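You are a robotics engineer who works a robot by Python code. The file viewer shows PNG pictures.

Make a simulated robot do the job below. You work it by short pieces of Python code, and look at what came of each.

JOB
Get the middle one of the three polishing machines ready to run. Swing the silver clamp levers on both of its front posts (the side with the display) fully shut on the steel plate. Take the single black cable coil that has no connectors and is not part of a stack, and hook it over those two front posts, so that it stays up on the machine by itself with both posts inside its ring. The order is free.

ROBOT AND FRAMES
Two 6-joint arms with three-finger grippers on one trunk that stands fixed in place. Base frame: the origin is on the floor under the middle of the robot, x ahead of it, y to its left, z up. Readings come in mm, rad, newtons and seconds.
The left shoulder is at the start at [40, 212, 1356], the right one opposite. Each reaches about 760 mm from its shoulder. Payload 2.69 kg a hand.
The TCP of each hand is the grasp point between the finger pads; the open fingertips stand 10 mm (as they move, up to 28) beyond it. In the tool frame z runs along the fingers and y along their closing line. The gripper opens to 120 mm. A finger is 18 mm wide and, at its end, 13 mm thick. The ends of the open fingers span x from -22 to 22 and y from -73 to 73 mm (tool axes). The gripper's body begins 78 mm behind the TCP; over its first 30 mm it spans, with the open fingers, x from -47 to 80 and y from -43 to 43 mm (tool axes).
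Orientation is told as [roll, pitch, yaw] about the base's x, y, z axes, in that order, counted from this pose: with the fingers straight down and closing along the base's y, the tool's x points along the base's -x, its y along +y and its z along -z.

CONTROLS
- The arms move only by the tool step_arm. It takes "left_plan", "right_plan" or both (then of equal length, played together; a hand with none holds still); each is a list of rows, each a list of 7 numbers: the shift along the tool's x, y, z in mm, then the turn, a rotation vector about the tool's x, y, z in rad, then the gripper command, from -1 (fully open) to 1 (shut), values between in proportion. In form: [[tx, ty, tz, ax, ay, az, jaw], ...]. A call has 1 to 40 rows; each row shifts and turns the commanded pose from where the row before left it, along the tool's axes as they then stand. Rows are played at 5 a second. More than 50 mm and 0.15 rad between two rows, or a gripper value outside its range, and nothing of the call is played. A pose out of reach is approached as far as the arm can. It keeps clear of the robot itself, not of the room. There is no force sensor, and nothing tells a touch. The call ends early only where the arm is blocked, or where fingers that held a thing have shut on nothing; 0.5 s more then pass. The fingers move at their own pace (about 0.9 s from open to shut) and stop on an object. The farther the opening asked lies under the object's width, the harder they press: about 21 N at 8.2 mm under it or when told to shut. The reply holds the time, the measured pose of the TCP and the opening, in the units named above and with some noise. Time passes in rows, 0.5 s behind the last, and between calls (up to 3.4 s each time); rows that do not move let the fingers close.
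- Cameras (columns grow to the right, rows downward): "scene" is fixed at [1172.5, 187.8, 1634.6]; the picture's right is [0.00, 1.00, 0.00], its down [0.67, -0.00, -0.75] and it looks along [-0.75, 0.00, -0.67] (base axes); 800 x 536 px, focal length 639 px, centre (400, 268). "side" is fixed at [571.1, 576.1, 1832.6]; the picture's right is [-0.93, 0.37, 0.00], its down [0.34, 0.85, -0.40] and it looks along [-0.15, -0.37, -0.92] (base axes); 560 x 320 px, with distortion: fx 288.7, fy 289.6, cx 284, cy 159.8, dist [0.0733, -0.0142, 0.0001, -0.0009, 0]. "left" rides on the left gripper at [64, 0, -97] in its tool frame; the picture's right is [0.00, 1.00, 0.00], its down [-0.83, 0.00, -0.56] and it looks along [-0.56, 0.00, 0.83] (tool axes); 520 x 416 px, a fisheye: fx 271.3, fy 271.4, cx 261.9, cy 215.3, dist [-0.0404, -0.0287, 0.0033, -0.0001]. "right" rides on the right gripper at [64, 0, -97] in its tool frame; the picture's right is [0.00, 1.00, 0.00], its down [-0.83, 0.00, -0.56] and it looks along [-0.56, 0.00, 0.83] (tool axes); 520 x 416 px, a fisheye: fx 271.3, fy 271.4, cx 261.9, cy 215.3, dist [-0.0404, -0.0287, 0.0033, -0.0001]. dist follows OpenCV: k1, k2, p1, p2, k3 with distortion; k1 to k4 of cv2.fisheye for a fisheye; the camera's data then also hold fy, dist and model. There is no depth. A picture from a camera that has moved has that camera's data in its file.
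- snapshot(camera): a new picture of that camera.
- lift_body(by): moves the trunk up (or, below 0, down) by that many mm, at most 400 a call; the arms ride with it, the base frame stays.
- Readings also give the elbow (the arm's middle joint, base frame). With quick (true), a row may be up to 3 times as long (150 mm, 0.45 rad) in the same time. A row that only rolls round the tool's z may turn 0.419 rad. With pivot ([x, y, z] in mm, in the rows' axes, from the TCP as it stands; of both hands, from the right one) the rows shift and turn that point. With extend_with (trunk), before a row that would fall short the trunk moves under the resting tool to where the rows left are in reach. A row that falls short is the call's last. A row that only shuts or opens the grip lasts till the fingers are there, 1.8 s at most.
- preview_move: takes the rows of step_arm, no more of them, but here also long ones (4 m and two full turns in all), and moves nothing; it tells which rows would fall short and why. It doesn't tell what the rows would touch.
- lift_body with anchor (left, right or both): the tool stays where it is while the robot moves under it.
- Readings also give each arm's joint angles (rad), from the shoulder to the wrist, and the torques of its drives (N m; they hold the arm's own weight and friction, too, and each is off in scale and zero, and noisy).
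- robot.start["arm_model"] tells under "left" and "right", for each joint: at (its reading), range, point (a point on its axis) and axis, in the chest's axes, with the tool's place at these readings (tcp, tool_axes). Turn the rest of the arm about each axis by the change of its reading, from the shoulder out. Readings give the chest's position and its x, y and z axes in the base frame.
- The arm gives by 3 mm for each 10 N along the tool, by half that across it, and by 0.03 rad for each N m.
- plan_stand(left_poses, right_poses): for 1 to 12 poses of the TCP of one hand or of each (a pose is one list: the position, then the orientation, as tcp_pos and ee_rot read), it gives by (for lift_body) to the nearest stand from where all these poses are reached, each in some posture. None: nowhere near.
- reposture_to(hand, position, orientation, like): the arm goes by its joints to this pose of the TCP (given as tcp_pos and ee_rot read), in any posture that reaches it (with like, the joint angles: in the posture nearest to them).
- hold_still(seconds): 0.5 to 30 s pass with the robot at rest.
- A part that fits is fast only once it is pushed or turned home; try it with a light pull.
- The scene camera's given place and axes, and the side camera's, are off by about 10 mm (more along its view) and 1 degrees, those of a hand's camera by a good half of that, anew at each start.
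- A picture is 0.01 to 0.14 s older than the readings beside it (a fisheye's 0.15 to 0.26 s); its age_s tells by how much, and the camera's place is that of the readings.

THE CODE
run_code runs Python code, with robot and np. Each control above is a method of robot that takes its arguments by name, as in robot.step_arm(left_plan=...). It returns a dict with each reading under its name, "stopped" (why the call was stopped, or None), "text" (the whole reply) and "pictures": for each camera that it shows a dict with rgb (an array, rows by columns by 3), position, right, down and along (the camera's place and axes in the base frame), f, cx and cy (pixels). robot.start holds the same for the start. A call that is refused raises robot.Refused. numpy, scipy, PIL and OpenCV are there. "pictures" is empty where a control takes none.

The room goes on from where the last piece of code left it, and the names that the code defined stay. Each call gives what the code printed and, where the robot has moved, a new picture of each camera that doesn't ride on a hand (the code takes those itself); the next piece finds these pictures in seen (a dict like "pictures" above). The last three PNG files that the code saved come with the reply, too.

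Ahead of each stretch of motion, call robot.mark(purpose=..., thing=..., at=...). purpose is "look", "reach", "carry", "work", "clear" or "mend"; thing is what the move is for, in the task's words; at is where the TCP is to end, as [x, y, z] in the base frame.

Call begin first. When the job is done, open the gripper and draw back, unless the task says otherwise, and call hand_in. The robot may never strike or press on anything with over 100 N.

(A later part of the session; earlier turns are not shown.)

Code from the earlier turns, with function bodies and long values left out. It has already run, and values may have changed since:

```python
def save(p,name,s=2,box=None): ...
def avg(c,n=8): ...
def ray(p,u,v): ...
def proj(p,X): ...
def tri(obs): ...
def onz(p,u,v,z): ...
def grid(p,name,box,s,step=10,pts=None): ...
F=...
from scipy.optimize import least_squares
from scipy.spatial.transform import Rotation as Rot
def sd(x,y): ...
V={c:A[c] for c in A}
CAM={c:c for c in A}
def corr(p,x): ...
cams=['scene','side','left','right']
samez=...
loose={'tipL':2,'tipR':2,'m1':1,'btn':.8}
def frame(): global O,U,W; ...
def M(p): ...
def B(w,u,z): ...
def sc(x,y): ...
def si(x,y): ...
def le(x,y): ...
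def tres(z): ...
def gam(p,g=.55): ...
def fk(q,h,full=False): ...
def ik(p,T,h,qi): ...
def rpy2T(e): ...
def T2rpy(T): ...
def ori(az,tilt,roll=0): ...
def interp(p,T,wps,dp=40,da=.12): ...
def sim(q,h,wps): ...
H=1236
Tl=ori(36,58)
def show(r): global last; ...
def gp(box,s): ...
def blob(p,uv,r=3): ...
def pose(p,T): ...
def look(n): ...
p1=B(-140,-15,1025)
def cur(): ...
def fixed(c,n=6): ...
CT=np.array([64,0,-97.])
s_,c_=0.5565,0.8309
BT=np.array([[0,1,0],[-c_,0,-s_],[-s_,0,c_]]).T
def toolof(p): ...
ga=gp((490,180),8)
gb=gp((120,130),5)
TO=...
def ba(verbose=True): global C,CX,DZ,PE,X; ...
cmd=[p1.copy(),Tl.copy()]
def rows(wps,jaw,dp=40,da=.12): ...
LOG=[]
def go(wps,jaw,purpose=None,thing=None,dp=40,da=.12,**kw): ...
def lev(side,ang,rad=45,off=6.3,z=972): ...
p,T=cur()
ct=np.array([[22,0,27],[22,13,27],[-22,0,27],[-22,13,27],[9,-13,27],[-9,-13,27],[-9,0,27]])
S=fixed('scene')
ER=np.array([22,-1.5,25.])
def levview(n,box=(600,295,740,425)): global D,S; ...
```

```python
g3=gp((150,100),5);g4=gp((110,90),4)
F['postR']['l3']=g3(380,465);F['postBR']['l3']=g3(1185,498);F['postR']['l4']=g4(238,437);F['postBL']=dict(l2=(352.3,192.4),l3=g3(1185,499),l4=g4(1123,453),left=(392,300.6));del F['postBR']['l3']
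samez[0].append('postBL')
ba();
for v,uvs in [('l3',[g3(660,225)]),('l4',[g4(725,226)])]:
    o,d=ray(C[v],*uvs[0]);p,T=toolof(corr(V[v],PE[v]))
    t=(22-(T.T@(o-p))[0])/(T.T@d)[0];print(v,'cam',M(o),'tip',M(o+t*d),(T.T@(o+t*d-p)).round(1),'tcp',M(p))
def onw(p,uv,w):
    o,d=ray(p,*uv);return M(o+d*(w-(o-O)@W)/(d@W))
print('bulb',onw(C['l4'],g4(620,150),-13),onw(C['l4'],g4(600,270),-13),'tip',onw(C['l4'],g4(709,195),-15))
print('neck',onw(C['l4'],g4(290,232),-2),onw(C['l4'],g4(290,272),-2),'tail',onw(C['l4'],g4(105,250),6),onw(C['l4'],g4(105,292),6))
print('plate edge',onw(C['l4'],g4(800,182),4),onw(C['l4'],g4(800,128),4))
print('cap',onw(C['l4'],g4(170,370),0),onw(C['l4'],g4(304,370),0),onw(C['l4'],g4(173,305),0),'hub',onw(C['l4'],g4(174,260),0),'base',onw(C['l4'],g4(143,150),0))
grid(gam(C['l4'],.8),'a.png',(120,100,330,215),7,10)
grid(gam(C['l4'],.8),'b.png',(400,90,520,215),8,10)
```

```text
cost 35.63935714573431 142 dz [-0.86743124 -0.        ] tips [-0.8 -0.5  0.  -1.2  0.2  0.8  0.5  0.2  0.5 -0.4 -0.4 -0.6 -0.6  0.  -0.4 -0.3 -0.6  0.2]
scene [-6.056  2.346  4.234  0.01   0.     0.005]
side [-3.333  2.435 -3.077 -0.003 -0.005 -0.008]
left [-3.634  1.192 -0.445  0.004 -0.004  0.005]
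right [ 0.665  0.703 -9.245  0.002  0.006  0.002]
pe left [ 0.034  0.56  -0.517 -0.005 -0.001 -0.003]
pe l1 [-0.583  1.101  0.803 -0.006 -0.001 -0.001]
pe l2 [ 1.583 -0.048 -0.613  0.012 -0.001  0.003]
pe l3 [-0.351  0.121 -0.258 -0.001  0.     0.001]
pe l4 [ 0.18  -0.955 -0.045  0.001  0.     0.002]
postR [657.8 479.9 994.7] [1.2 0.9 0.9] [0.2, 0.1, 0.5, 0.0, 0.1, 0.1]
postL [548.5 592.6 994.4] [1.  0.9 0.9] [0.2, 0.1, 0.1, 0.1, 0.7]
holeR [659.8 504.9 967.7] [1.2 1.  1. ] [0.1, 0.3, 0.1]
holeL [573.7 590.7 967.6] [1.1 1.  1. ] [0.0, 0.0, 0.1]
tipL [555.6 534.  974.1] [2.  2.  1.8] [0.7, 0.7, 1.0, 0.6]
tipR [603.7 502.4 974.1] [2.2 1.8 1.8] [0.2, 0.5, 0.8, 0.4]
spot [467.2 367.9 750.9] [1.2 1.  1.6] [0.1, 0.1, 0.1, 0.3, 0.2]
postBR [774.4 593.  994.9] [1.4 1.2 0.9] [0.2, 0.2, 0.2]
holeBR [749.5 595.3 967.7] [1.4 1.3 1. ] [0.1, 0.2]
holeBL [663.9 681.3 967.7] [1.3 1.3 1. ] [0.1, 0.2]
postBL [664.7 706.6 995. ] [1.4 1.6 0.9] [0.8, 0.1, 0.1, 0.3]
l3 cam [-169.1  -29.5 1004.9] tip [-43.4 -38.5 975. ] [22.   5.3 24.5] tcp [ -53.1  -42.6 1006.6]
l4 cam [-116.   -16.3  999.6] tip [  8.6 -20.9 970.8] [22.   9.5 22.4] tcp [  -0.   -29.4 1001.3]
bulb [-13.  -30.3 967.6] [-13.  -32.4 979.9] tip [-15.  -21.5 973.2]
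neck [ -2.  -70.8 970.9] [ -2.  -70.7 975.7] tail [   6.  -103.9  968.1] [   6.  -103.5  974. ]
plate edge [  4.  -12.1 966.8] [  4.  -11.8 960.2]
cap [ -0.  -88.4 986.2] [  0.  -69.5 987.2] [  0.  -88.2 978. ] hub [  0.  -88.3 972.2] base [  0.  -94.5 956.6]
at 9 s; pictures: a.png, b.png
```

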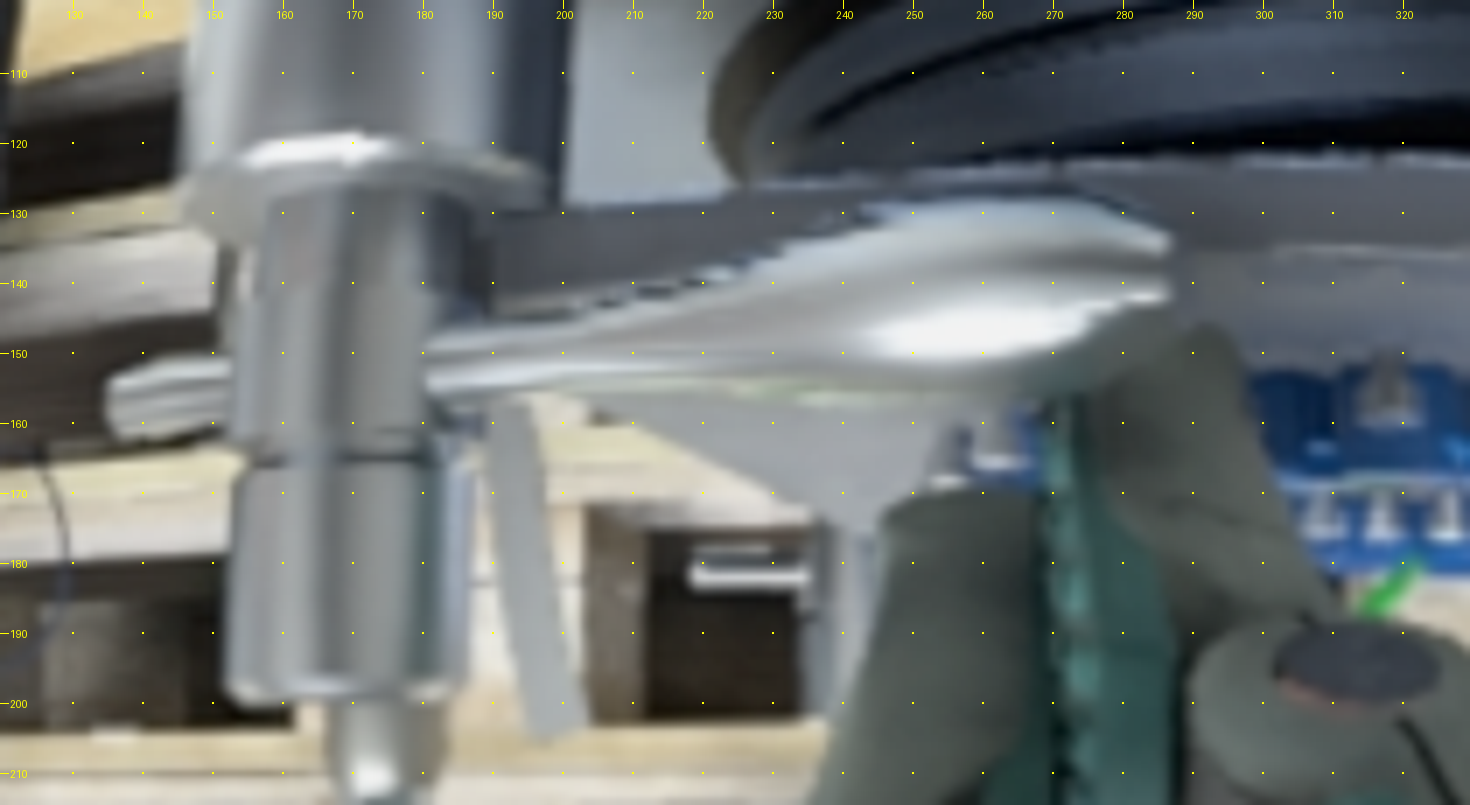

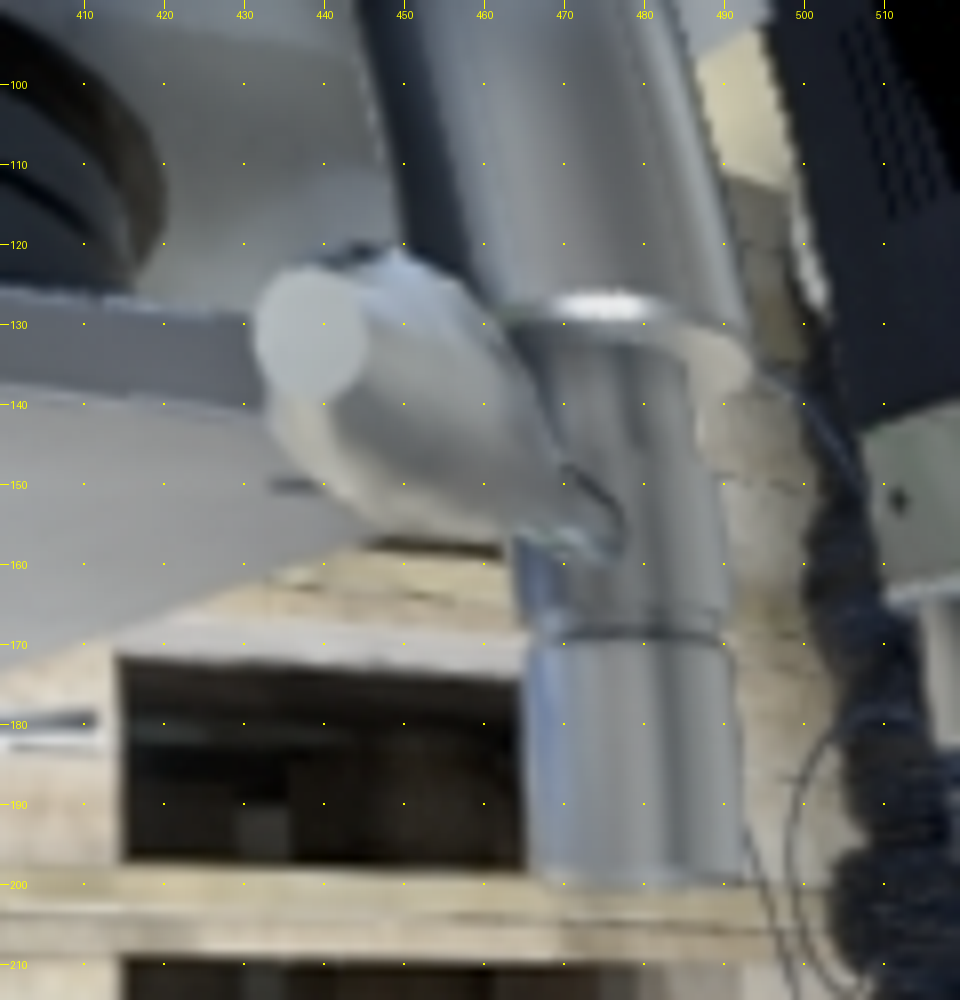

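```python
frame()
BOX=[((4,22),(-1.5,11.5),(-30,24.5)),((-22,-4),(-1.5,11.5),(-30,24.5)),((-9,9),(-14.5,-1.5),(-30,24.5))]
rs_=np.arange(12,57.,1);rr_=np.interp(rs_,[12,22,38,47,53,56],[2.4,2.8,5.3,6.1,5.2,3.8])
def gapto(side,ang,p,T):
    pts=np.array([lev(side,ang,r,0,973.8) for r in rs_]);L=(pts-p)@T;best=(1e9,)
    for i,b in enumerate(BOX):
        b=np.array(b);dv=L-np.clip(L,b[:,0],b[:,1]);d=np.linalg.norm(dv,axis=1)-rr_;j=d.argmin()
        if d[j]<best[0]: best=(d[j],rs_[j],i,T@dv[j]/max(1e-6,np.linalg.norm(dv[j])))
    return best
def postgap(side,p,T):
    pts=np.array([lev(side,0,0,0,z) for z in range(935,996,2)]);r=np.where(pts[:,2]<960,15,9.5);L=(pts-p)@T
    return min((np.linalg.norm(L-np.clip(L,np.array(b)[:,0],np.array(b)[:,1]),axis=1)-r).min() for b in BOX)
def levsim(side,ang,wps,start=None):
    p,T=start or cmd
    for wp in wps:
        for a,b in interp(p,T,[wp[:2]],1.5):
            while gapto(side,ang,a,b)[0]<0: ang-=.5
        p,T=wp[:2];d,r,i,n=gapto(side,ang,p,T);tn=lev(side,ang-1,50,0)-lev(side,ang,50,0);tn/=np.linalg.norm(tn)
        print(M(p+T@ER),'lever',ang,'gap',round(d,1),'r',r,'finger',i,'n.t',round(n@tn,2),'post gap',round(postgap(side,p,T),1))
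def Ew(w,u,z,T=None):
    T=Tl if T is None else T;return (B(w,u,z)-T@ER,T)
pathR=[Ew(*e) for e in [(-2,-38,971.5),(-10,-44,968),(-15,-49,965),(-22,-55,964),(-30,-64,964),(-36,-76,964),(-38,-88,964),(-37,-97,964),(-35,-103,964),(-32,-108,964)]]
levsim('R',-15,pathR)
```

```text
[ -2.  -38.  971.5] lever -22.0 gap 0.1 r 45.0 finger 0 n.t 0.53 post gap 17.3
[-10. -44. 968.] lever -40.5 gap 0.0 r 46.0 finger 0 n.t 0.61 post gap 10.2
[-15. -49. 965.] lever -53.0 gap 0.0 r 47.0 finger 0 n.t 0.81 post gap 4.9
[-22. -55. 964.] lever -67.5 gap 0.0 r 20.0 finger 2 n.t 0.84 post gap 2.1
[-30. -64. 964.] lever -95.5 gap 0.1 r 26.0 finger 2 n.t 0.88 post gap 5.4
[-36. -76. 964.] lever -117.5 gap 0.2 r 34.0 finger 2 n.t 0.93 post gap 5.2
[-38. -88. 964.] lever -132.5 gap 0.0 r 41.0 finger 2 n.t 0.91 post gap 5.5
[-37. -97. 964.] lever -142.5 gap 0.1 r 46.0 finger 2 n.t 0.89 post gap 7.2
[ -35. -103.  964.] lever -149.0 gap 0.3 r 47.0 finger 2 n.t 0.84 post gap 9.8
[ -32. -108.  964.] lever -154.0 gap 0.0 r 50.0 finger 2 n.t 0.85 post gap 12.5
at 9 s; pictures: none, as the robot has not moved
```

```python
pathR=[Ew(*e) for e in [(-2,-36,971.5),(-10,-39,967),(-18,-40,961),(-28,-41,958),(-40,-46,957),(-48,-56,957),(-52,-68,957),(-52,-78,957),(-48,-87,957),(-44,-93,957),(-40,-97,957)]]
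levsim('R',-15,pathR)
```

```text
[ -2.  -36.  971.5] lever -21.5 gap 0.1 r 47.0 finger 0 n.t 0.53 post gap 19.3
[-10. -39. 967.] lever -38.0 gap 0.2 r 49.0 finger 0 n.t 0.73 post gap 15.2
[-18. -40. 961.] lever -47.5 gap 0.3 r 55.0 finger 0 n.t 0.87 post gap 14.2
[-28. -41. 958.] lever -61.0 gap 0.1 r 45.0 finger 2 n.t 0.78 post gap 16.9
[-40. -46. 957.] lever -73.0 gap 0.2 r 47.0 finger 2 n.t 0.99 post gap 21.8
[-48. -56. 957.] lever -86.5 gap 0.2 r 47.0 finger 2 n.t 1.0 post gap 22.3
[-52. -68. 957.] lever -103.0 gap 0.3 r 44.0 finger 2 n.t 0.98 post gap 20.7
[-52. -78. 957.] lever -115.5 gap 0.3 r 45.0 finger 2 n.t 0.95 post gap 19.2
[-48. -87. 957.] lever -128.0 gap 0.2 r 45.0 finger 2 n.t 0.92 post gap 14.0
[-44. -93. 957.] lever -137.0 gap 0.1 r 45.0 finger 2 n.t 0.9 post gap 10.6
[-40. -97. 957.] lever -144.5 gap 0.3 r 45.0 finger 2 n.t 0.88 post gap 8.4
at 9 s; pictures: none, as the robot has not moved
```

```python
def levview(n,box=(580,295,730,440)):
    global S,D
    look(n);S=fixed('scene');D=fixed('side')
    pts=[lev(s,a,59,0,974) for s in 'RL' for a in range(-150,-10,15)]
    grid(gam(C[n],.7),'a.png',(110,90,450,270),4,20,pts=pts)
    grid(S,'b.png',box,7,10,pts=pts);grid(D,'c.png',(215,230,330,320),9,10,pts=pts)
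go(pathR[:3],1,'work','clamp lever on the first front post',dp=7)
levview('l5')
```

```text
stopped None t 11.0 tcp [609.2, 491.8, 993.3] [-26.6 -36.1 993.3] [-0.003, -1.011, 0.631] gap 0.0
  q [0.691, 0.436, 0.0, 1.223, -0.11, -1.033, 0.52] tau [14.23, 6.05, -0.25, 5.07, -0.44, 1.1, 0.04] chest [1.2, 1.0, 1236.2]
  rows 6 dev wuz [0.6 1.  0.4] rot [ 0.001  0.001 -0.001]
at 11 s; pictures: scene, side, a.png, b.png, c.png
```

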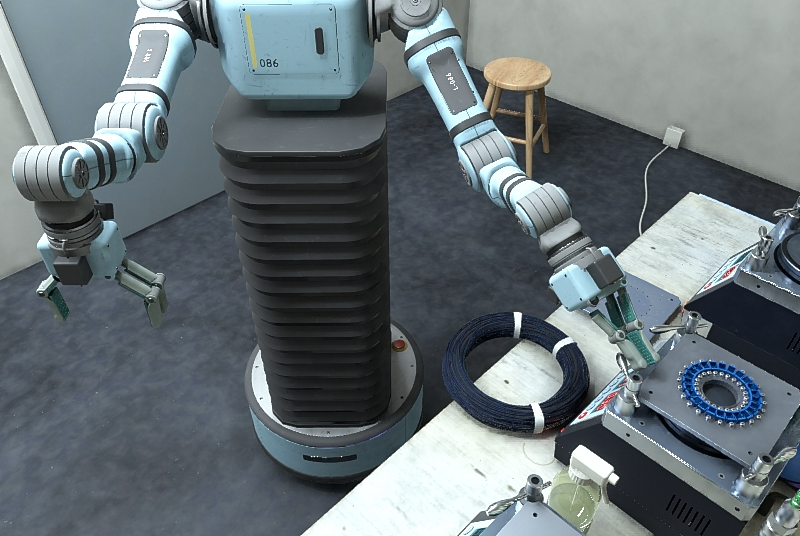

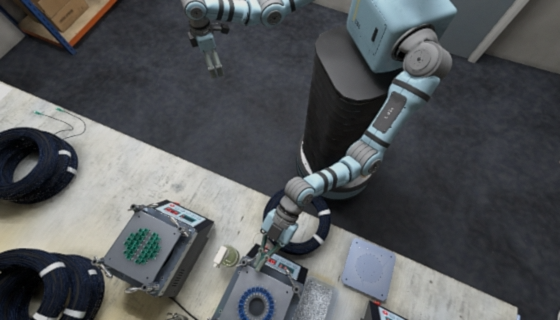

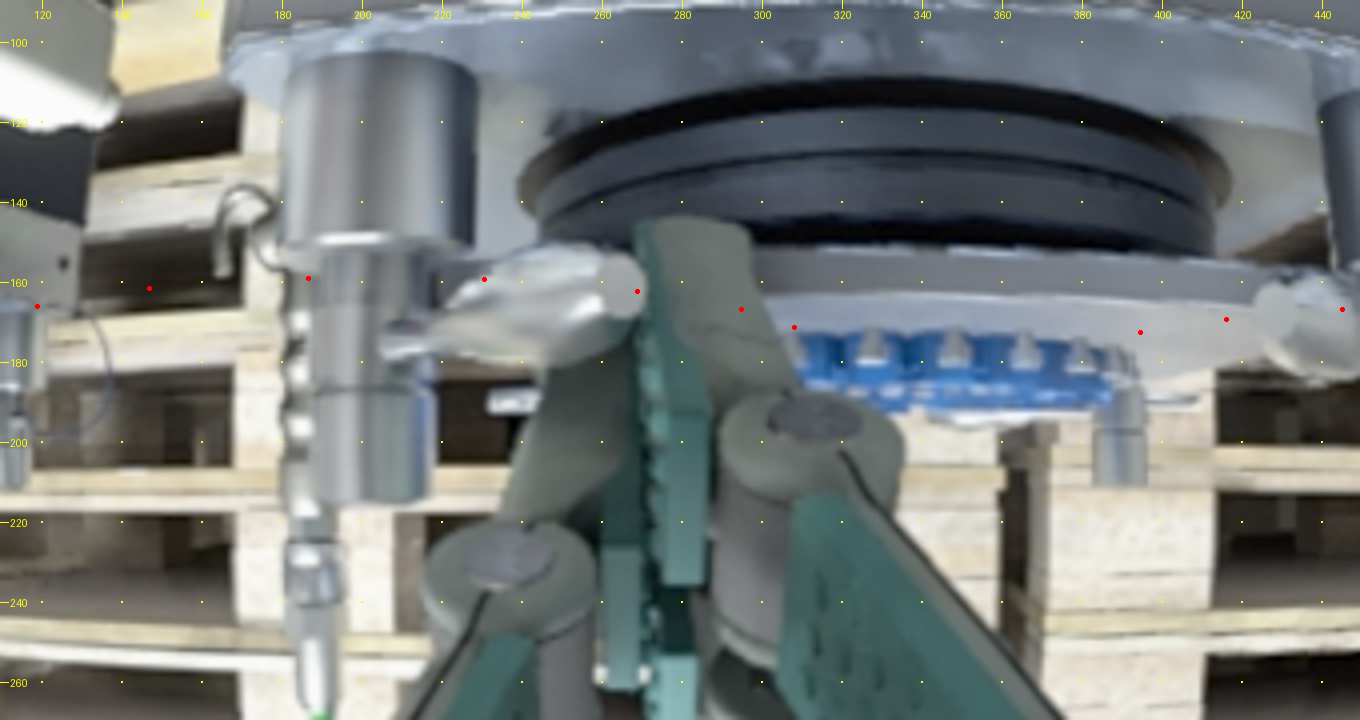

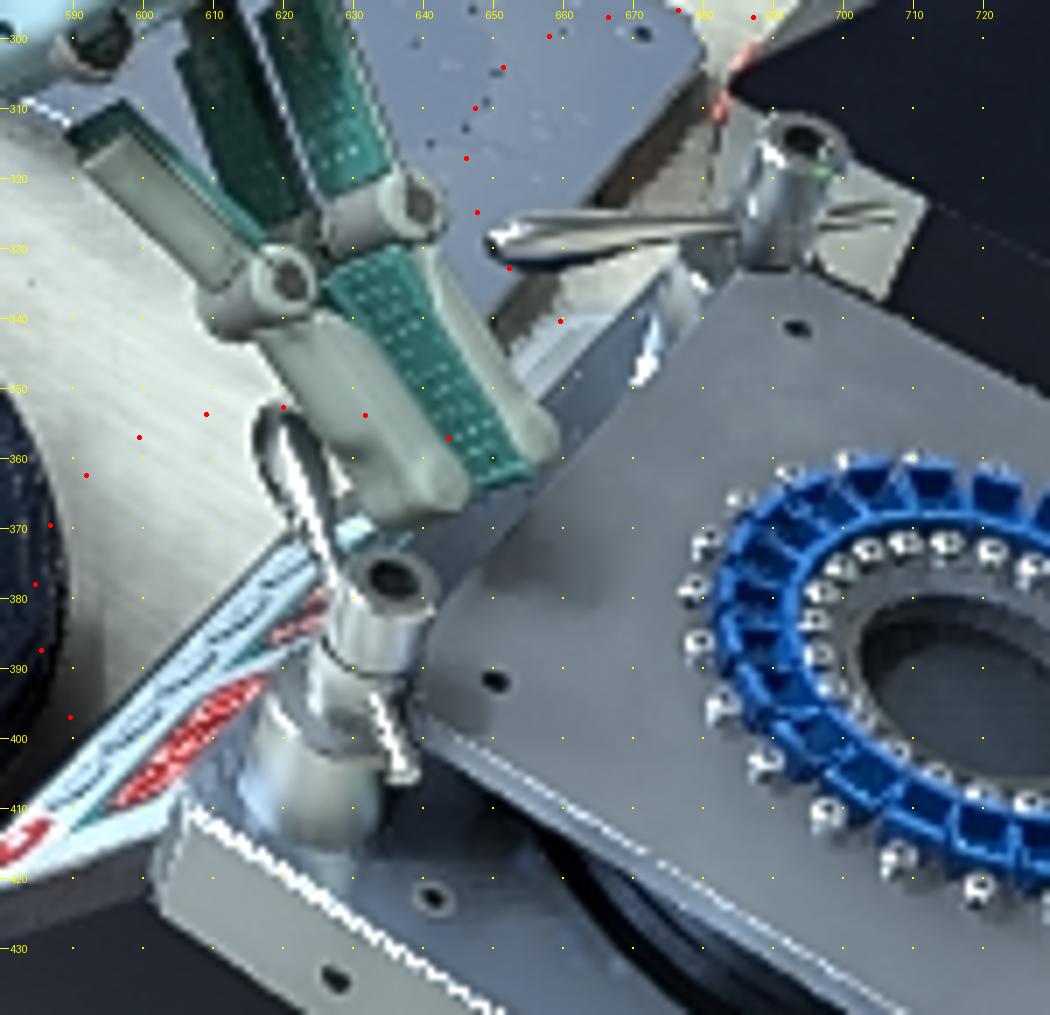

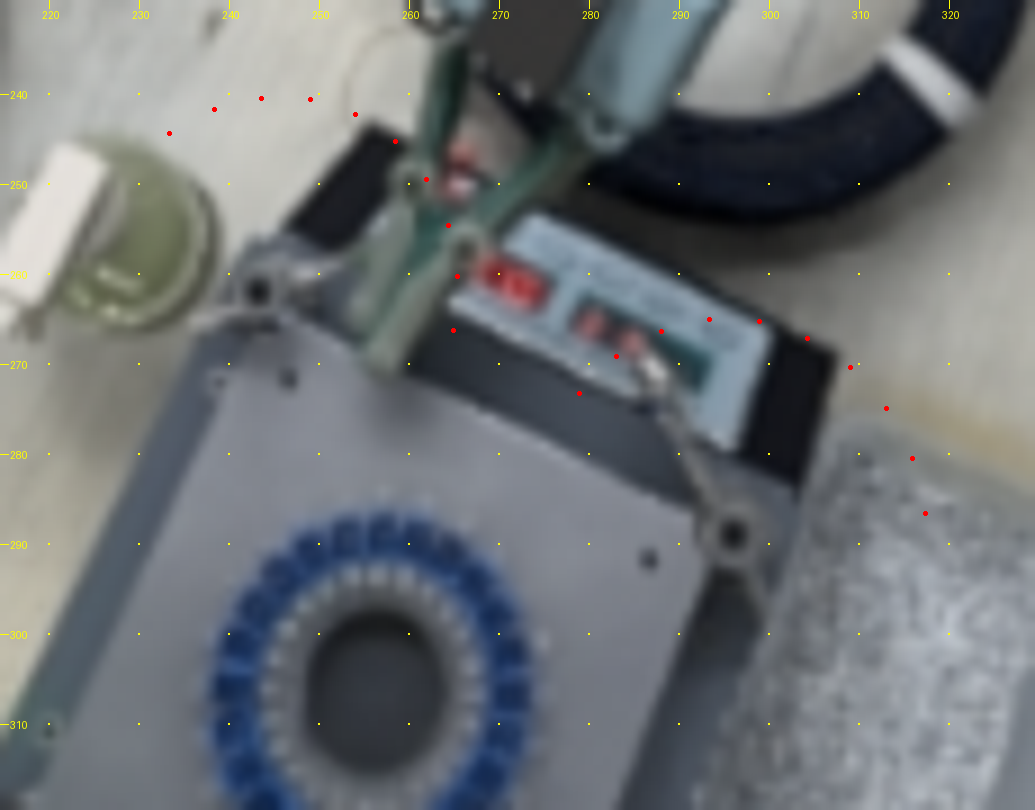

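```python
r=go(pathR[3:4],1,'work','clamp lever on the first front post',dp=8)
if abs(r['left_joint torques'][4]+.45)<1.0 and not r['stopped']:
    go(pathR[4:8],1,'work','clamp lever on the first front post',dp=8)
levview('l6')
```

```text
stopped None t 11.9 tcp [603.9, 483.7, 991.5] [-36.  -38.3 991.5] [-0.005, -1.016, 0.632] gap 0.0
  q [0.654, 0.429, 0.0, 1.283, -0.122, -1.059, 0.538] tau [11.83, 5.74, -0.46, 4.16, -0.18, 0.69, 0.05] chest [1.1, 0.7, 1236.2]
  rows 2 dev wuz [ 1.2 -0.1  1.6] rot [ 0.002 -0.004 -0.002]
stopped None t 13.8 tcp [611.0, 439.2, 989.6] [-61.9 -75.2 989.6] [0.0, -1.013, 0.632] gap 0.0
  q [0.661, 0.314, 0.0, 1.323, -0.243, -1.112, 0.559] tau [14.49, 4.01, -0.52, 5.45, -0.35, 1.15, 0.06] chest [1.3, 1.2, 1236.2]
  rows 8 dev wuz [-0.7  0.   0.7] rot [-0.003 -0.001 -0.002]
at 14 s; pictures: scene, side, a.png, b.png, c.png
```

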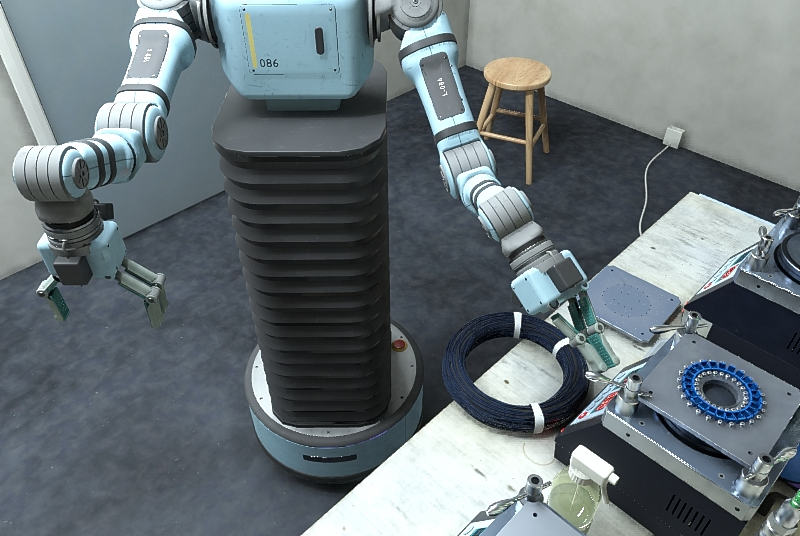

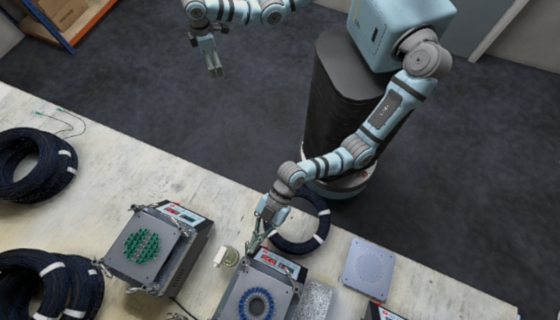

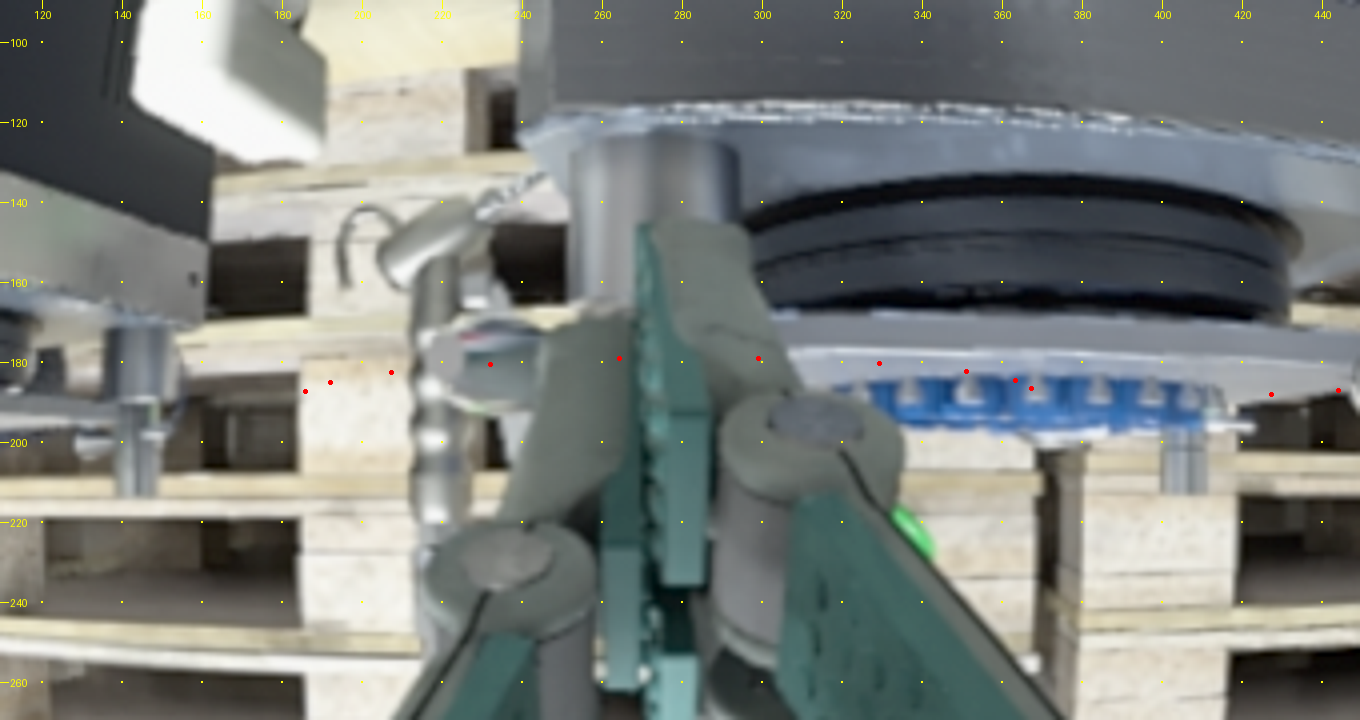

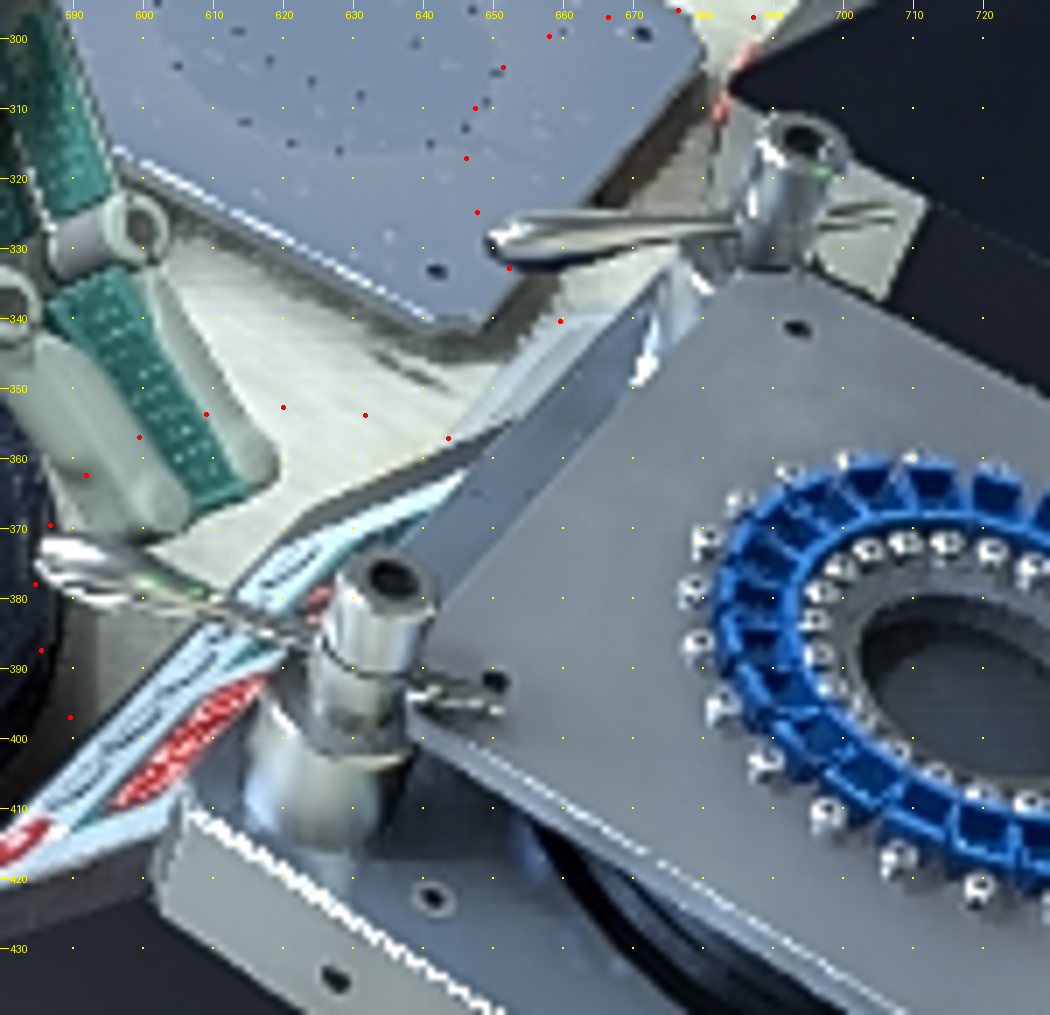

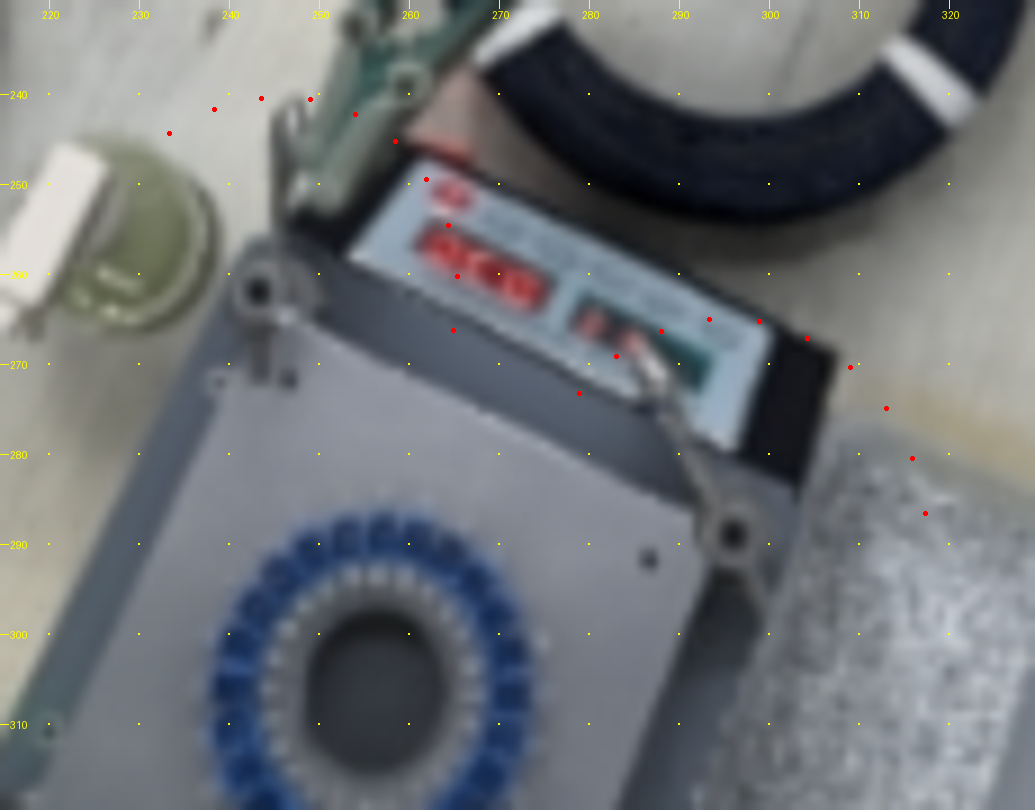

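```python
go([Ew(-49,-86,956),Ew(-46,-91,956),Ew(-44,-94,956),Ew(-43,-96,956)],1,'work','clamp lever on the first front post',dp=9)
levview('l7',(565,330,685,440))
```

```text
stopped None t 14.9 tcp [629.2, 434.3, 988.5] [-52.3 -91.3 988.5] [-0.003, -1.011, 0.633] gap 0.0
  q [0.73, 0.278, 0.0, 1.199, -0.288, -1.056, 0.567] tau [16.29, 3.14, -0.14, 6.05, -0.19, 1.65, 0.08] chest [-0.8, 2.9, 1235.3]
  rows 4 dev wuz [-0.   1.8  0.6] rot [-0.001  0.001 -0.002]
at 15 s; pictures: scene, side, a.png, b.png, c.png
```

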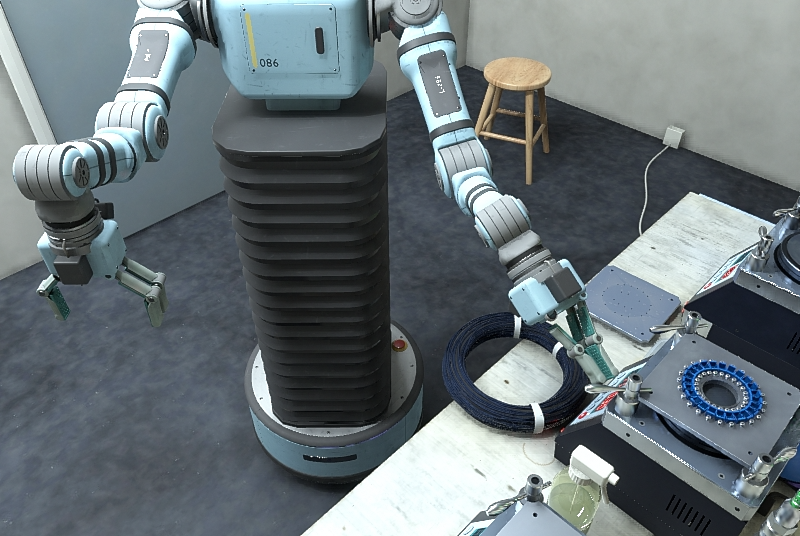

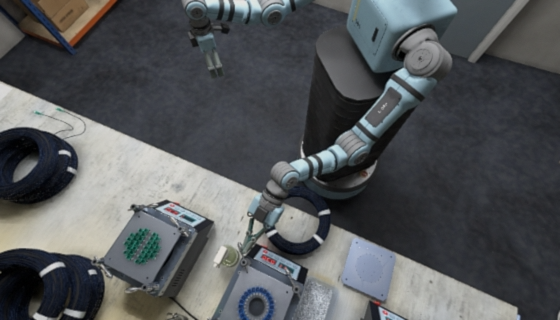

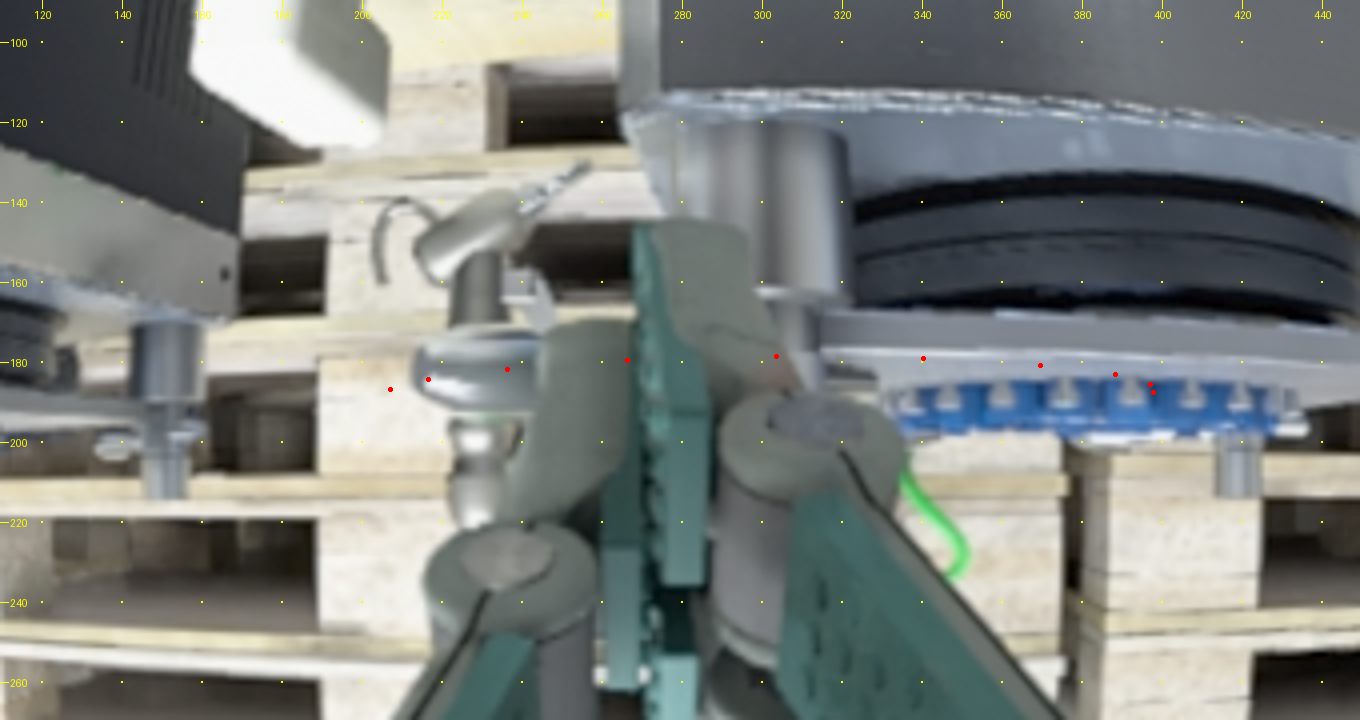

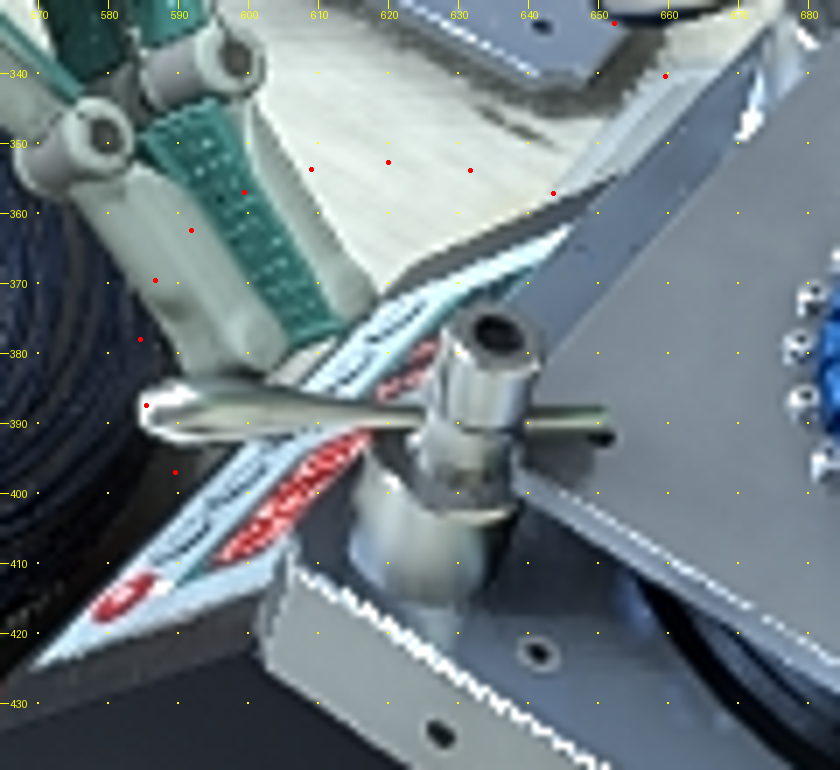

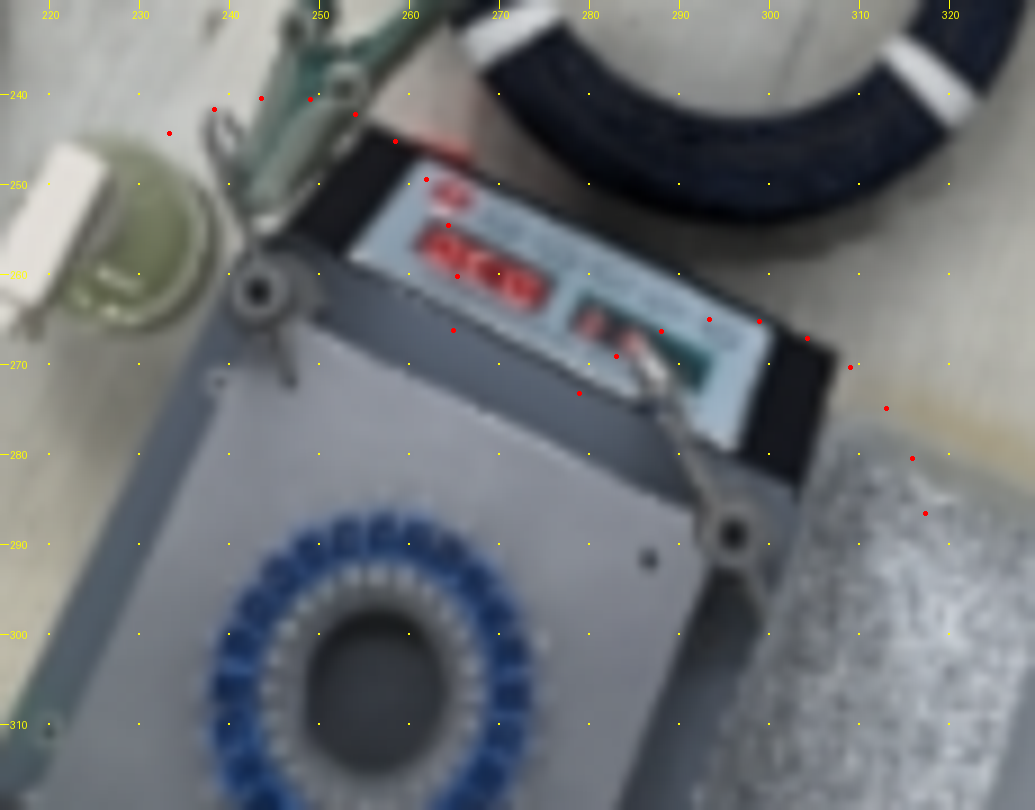

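```python
S7=S
go([Ew(-41,-98.5,956)],1,'work','clamp lever on the first front post',dp=9)
levview('l8',(565,330,685,440))
```

```text
stopped None t 15.5 tcp [628.7, 433.9, 989.6] [-52.9 -91.3 989.6] [-0.002, -1.011, 0.633] gap 0.0
  q [0.738, 0.274, 0.0, 1.183, -0.293, -1.051, 0.567] tau [17.24, 1.57, -0.04, 6.71, 0.14, 2.22, 0.02] chest [-1.8, 0.0, 1234.4]
  rows 1 dev wuz [-2.7  4.4  1.7] rot [-0.002  0.001 -0.002]
at 15 s; pictures: scene, side, a.png, b.png, c.png
```

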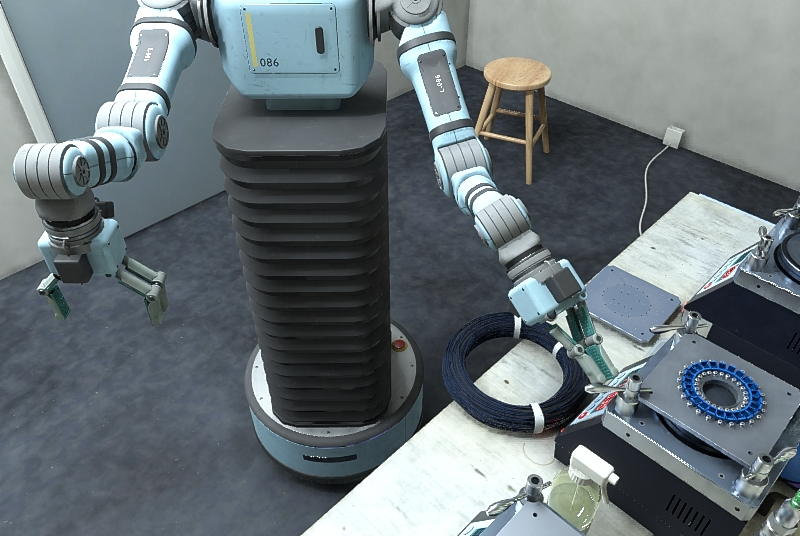

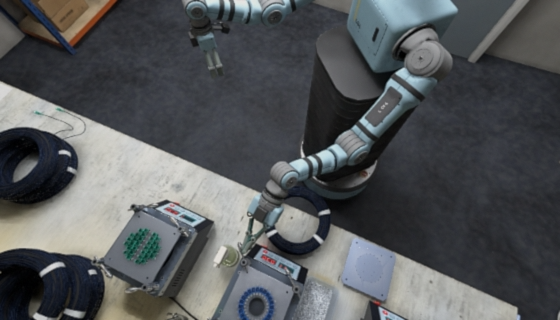

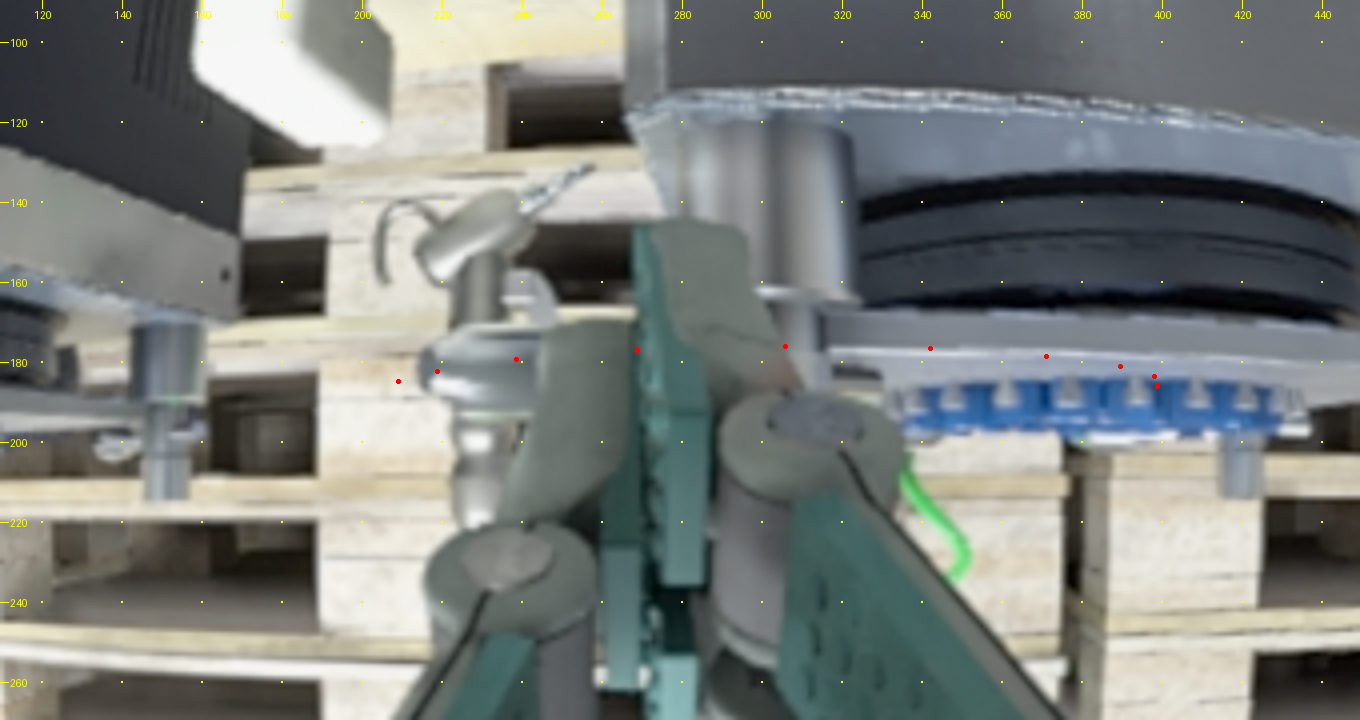

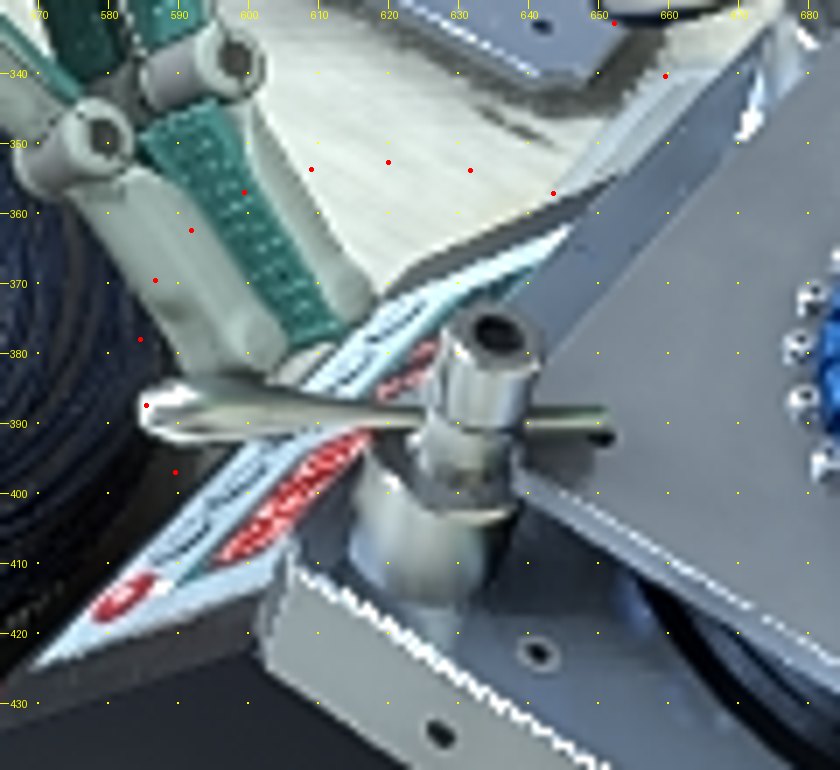

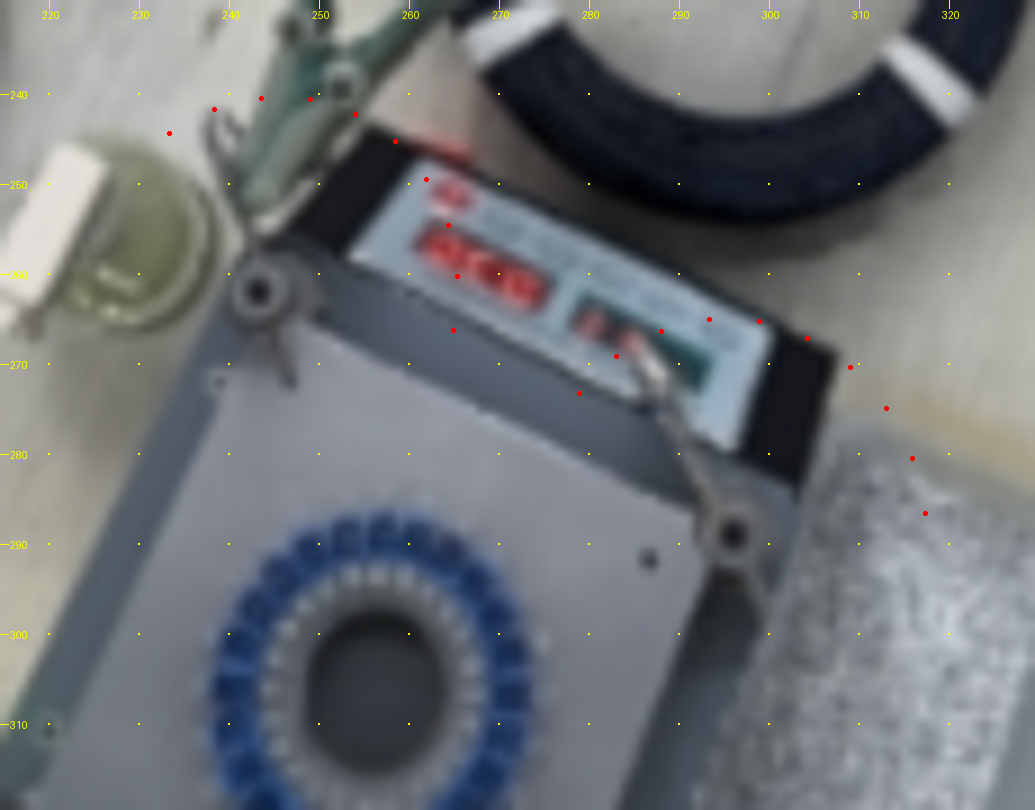

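```python
print('model check at stop',gapto('R',-135.5,*cur())[:3])
appL=[Ew(*e) for e in [(-48,-86,957),(-38,-40,959),(-16,0,961),(-8,14,962)]]
pathL=[Ew(*e) for e in [(-8,25,962),(-14,29,960),(-22,33,958),(-32,40,958),(-40,50,958),(-44,62,958),(-45,74,958),(-44,84,958),(-42,92,958),(-40,98,958),(-38,102,958)]]
levsim('L',-37,appL+pathL)
q=sim(np.array(last['left_joint angles']),H,[appL[-1],pathL[4],pathL[-1]])
```

```text
model check at stop (np.float64(-1.6620936122510468), np.float64(46.0), 2)
[-48. -86. 957.] lever -37 gap 103.8 r 56.0 finger 0 n.t 0.49 post gap 142.9
[-38. -40. 959.] lever -37 gap 56.8 r 56.0 finger 0 n.t 0.49 post gap 96.2
[-16.   0. 961.] lever -37 gap 14.2 r 56.0 finger 0 n.t 0.51 post gap 52.2
[ -8.  14. 962.] lever -37 gap 1.7 r 54.0 finger 0 n.t 0.67 post gap 37.1
[ -8.  25. 962.] lever -45.5 gap 0.1 r 48.0 finger 0 n.t 0.67 post gap 26.2
[-14.  29. 960.] lever -55.5 gap 0.2 r 51.0 finger 0 n.t 0.73 post gap 23.6
[-22.  33. 958.] lever -63.5 gap 0.1 r 53.0 finger 0 n.t 0.88 post gap 22.5
[-32.  40. 958.] lever -71.0 gap 0.3 r 53.0 finger 0 n.t 0.89 post gap 20.3
[-40.  50. 958.] lever -81.0 gap 0.1 r 53.0 finger 0 n.t 0.96 post gap 14.9
[-44.  62. 958.] lever -94.0 gap 0.1 r 47.0 finger 0 n.t 1.0 post gap 11.2
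[-45.  74. 958.] lever -110.0 gap 0.2 r 35.0 finger 0 n.t 0.99 post gap 11.5
[-44.  84. 958.] lever -125.5 gap 0.2 r 38.0 finger 0 n.t 0.98 post gap 12.0
[-42.  92. 958.] lever -137.0 gap 0.2 r 40.0 finger 0 n.t 1.0 post gap 12.4
[-40.  98. 958.] lever -145.0 gap 0.4 r 43.0 finger 0 n.t 0.99 post gap 14.3
[-38. 102. 958.] lever -150.0 gap 0.1 r 44.0 finger 0 n.t 1.0 post gap 15.9
   [-17.2  16.8 993.9] [ 0.6   0.58  0.    1.28  0.05 -1.01  0.51] err 0.0 dq 0.11 elbow [ 201.  374. 1051.]
   [-49.2  52.8 989.9] [ 0.39  0.72  0.    1.52  0.14 -1.08  0.64] err 0.0 dq 0.13 elbow [ 149.  405. 1043.]
   [-47.2 104.8 989.9] [ 0.24  0.91  0.    1.55  0.28 -0.98  0.74] err 0.0 dq 0.1 elbow [ 109.  444. 1069.]
at 15 s; pictures: none, as the robot has not moved
```

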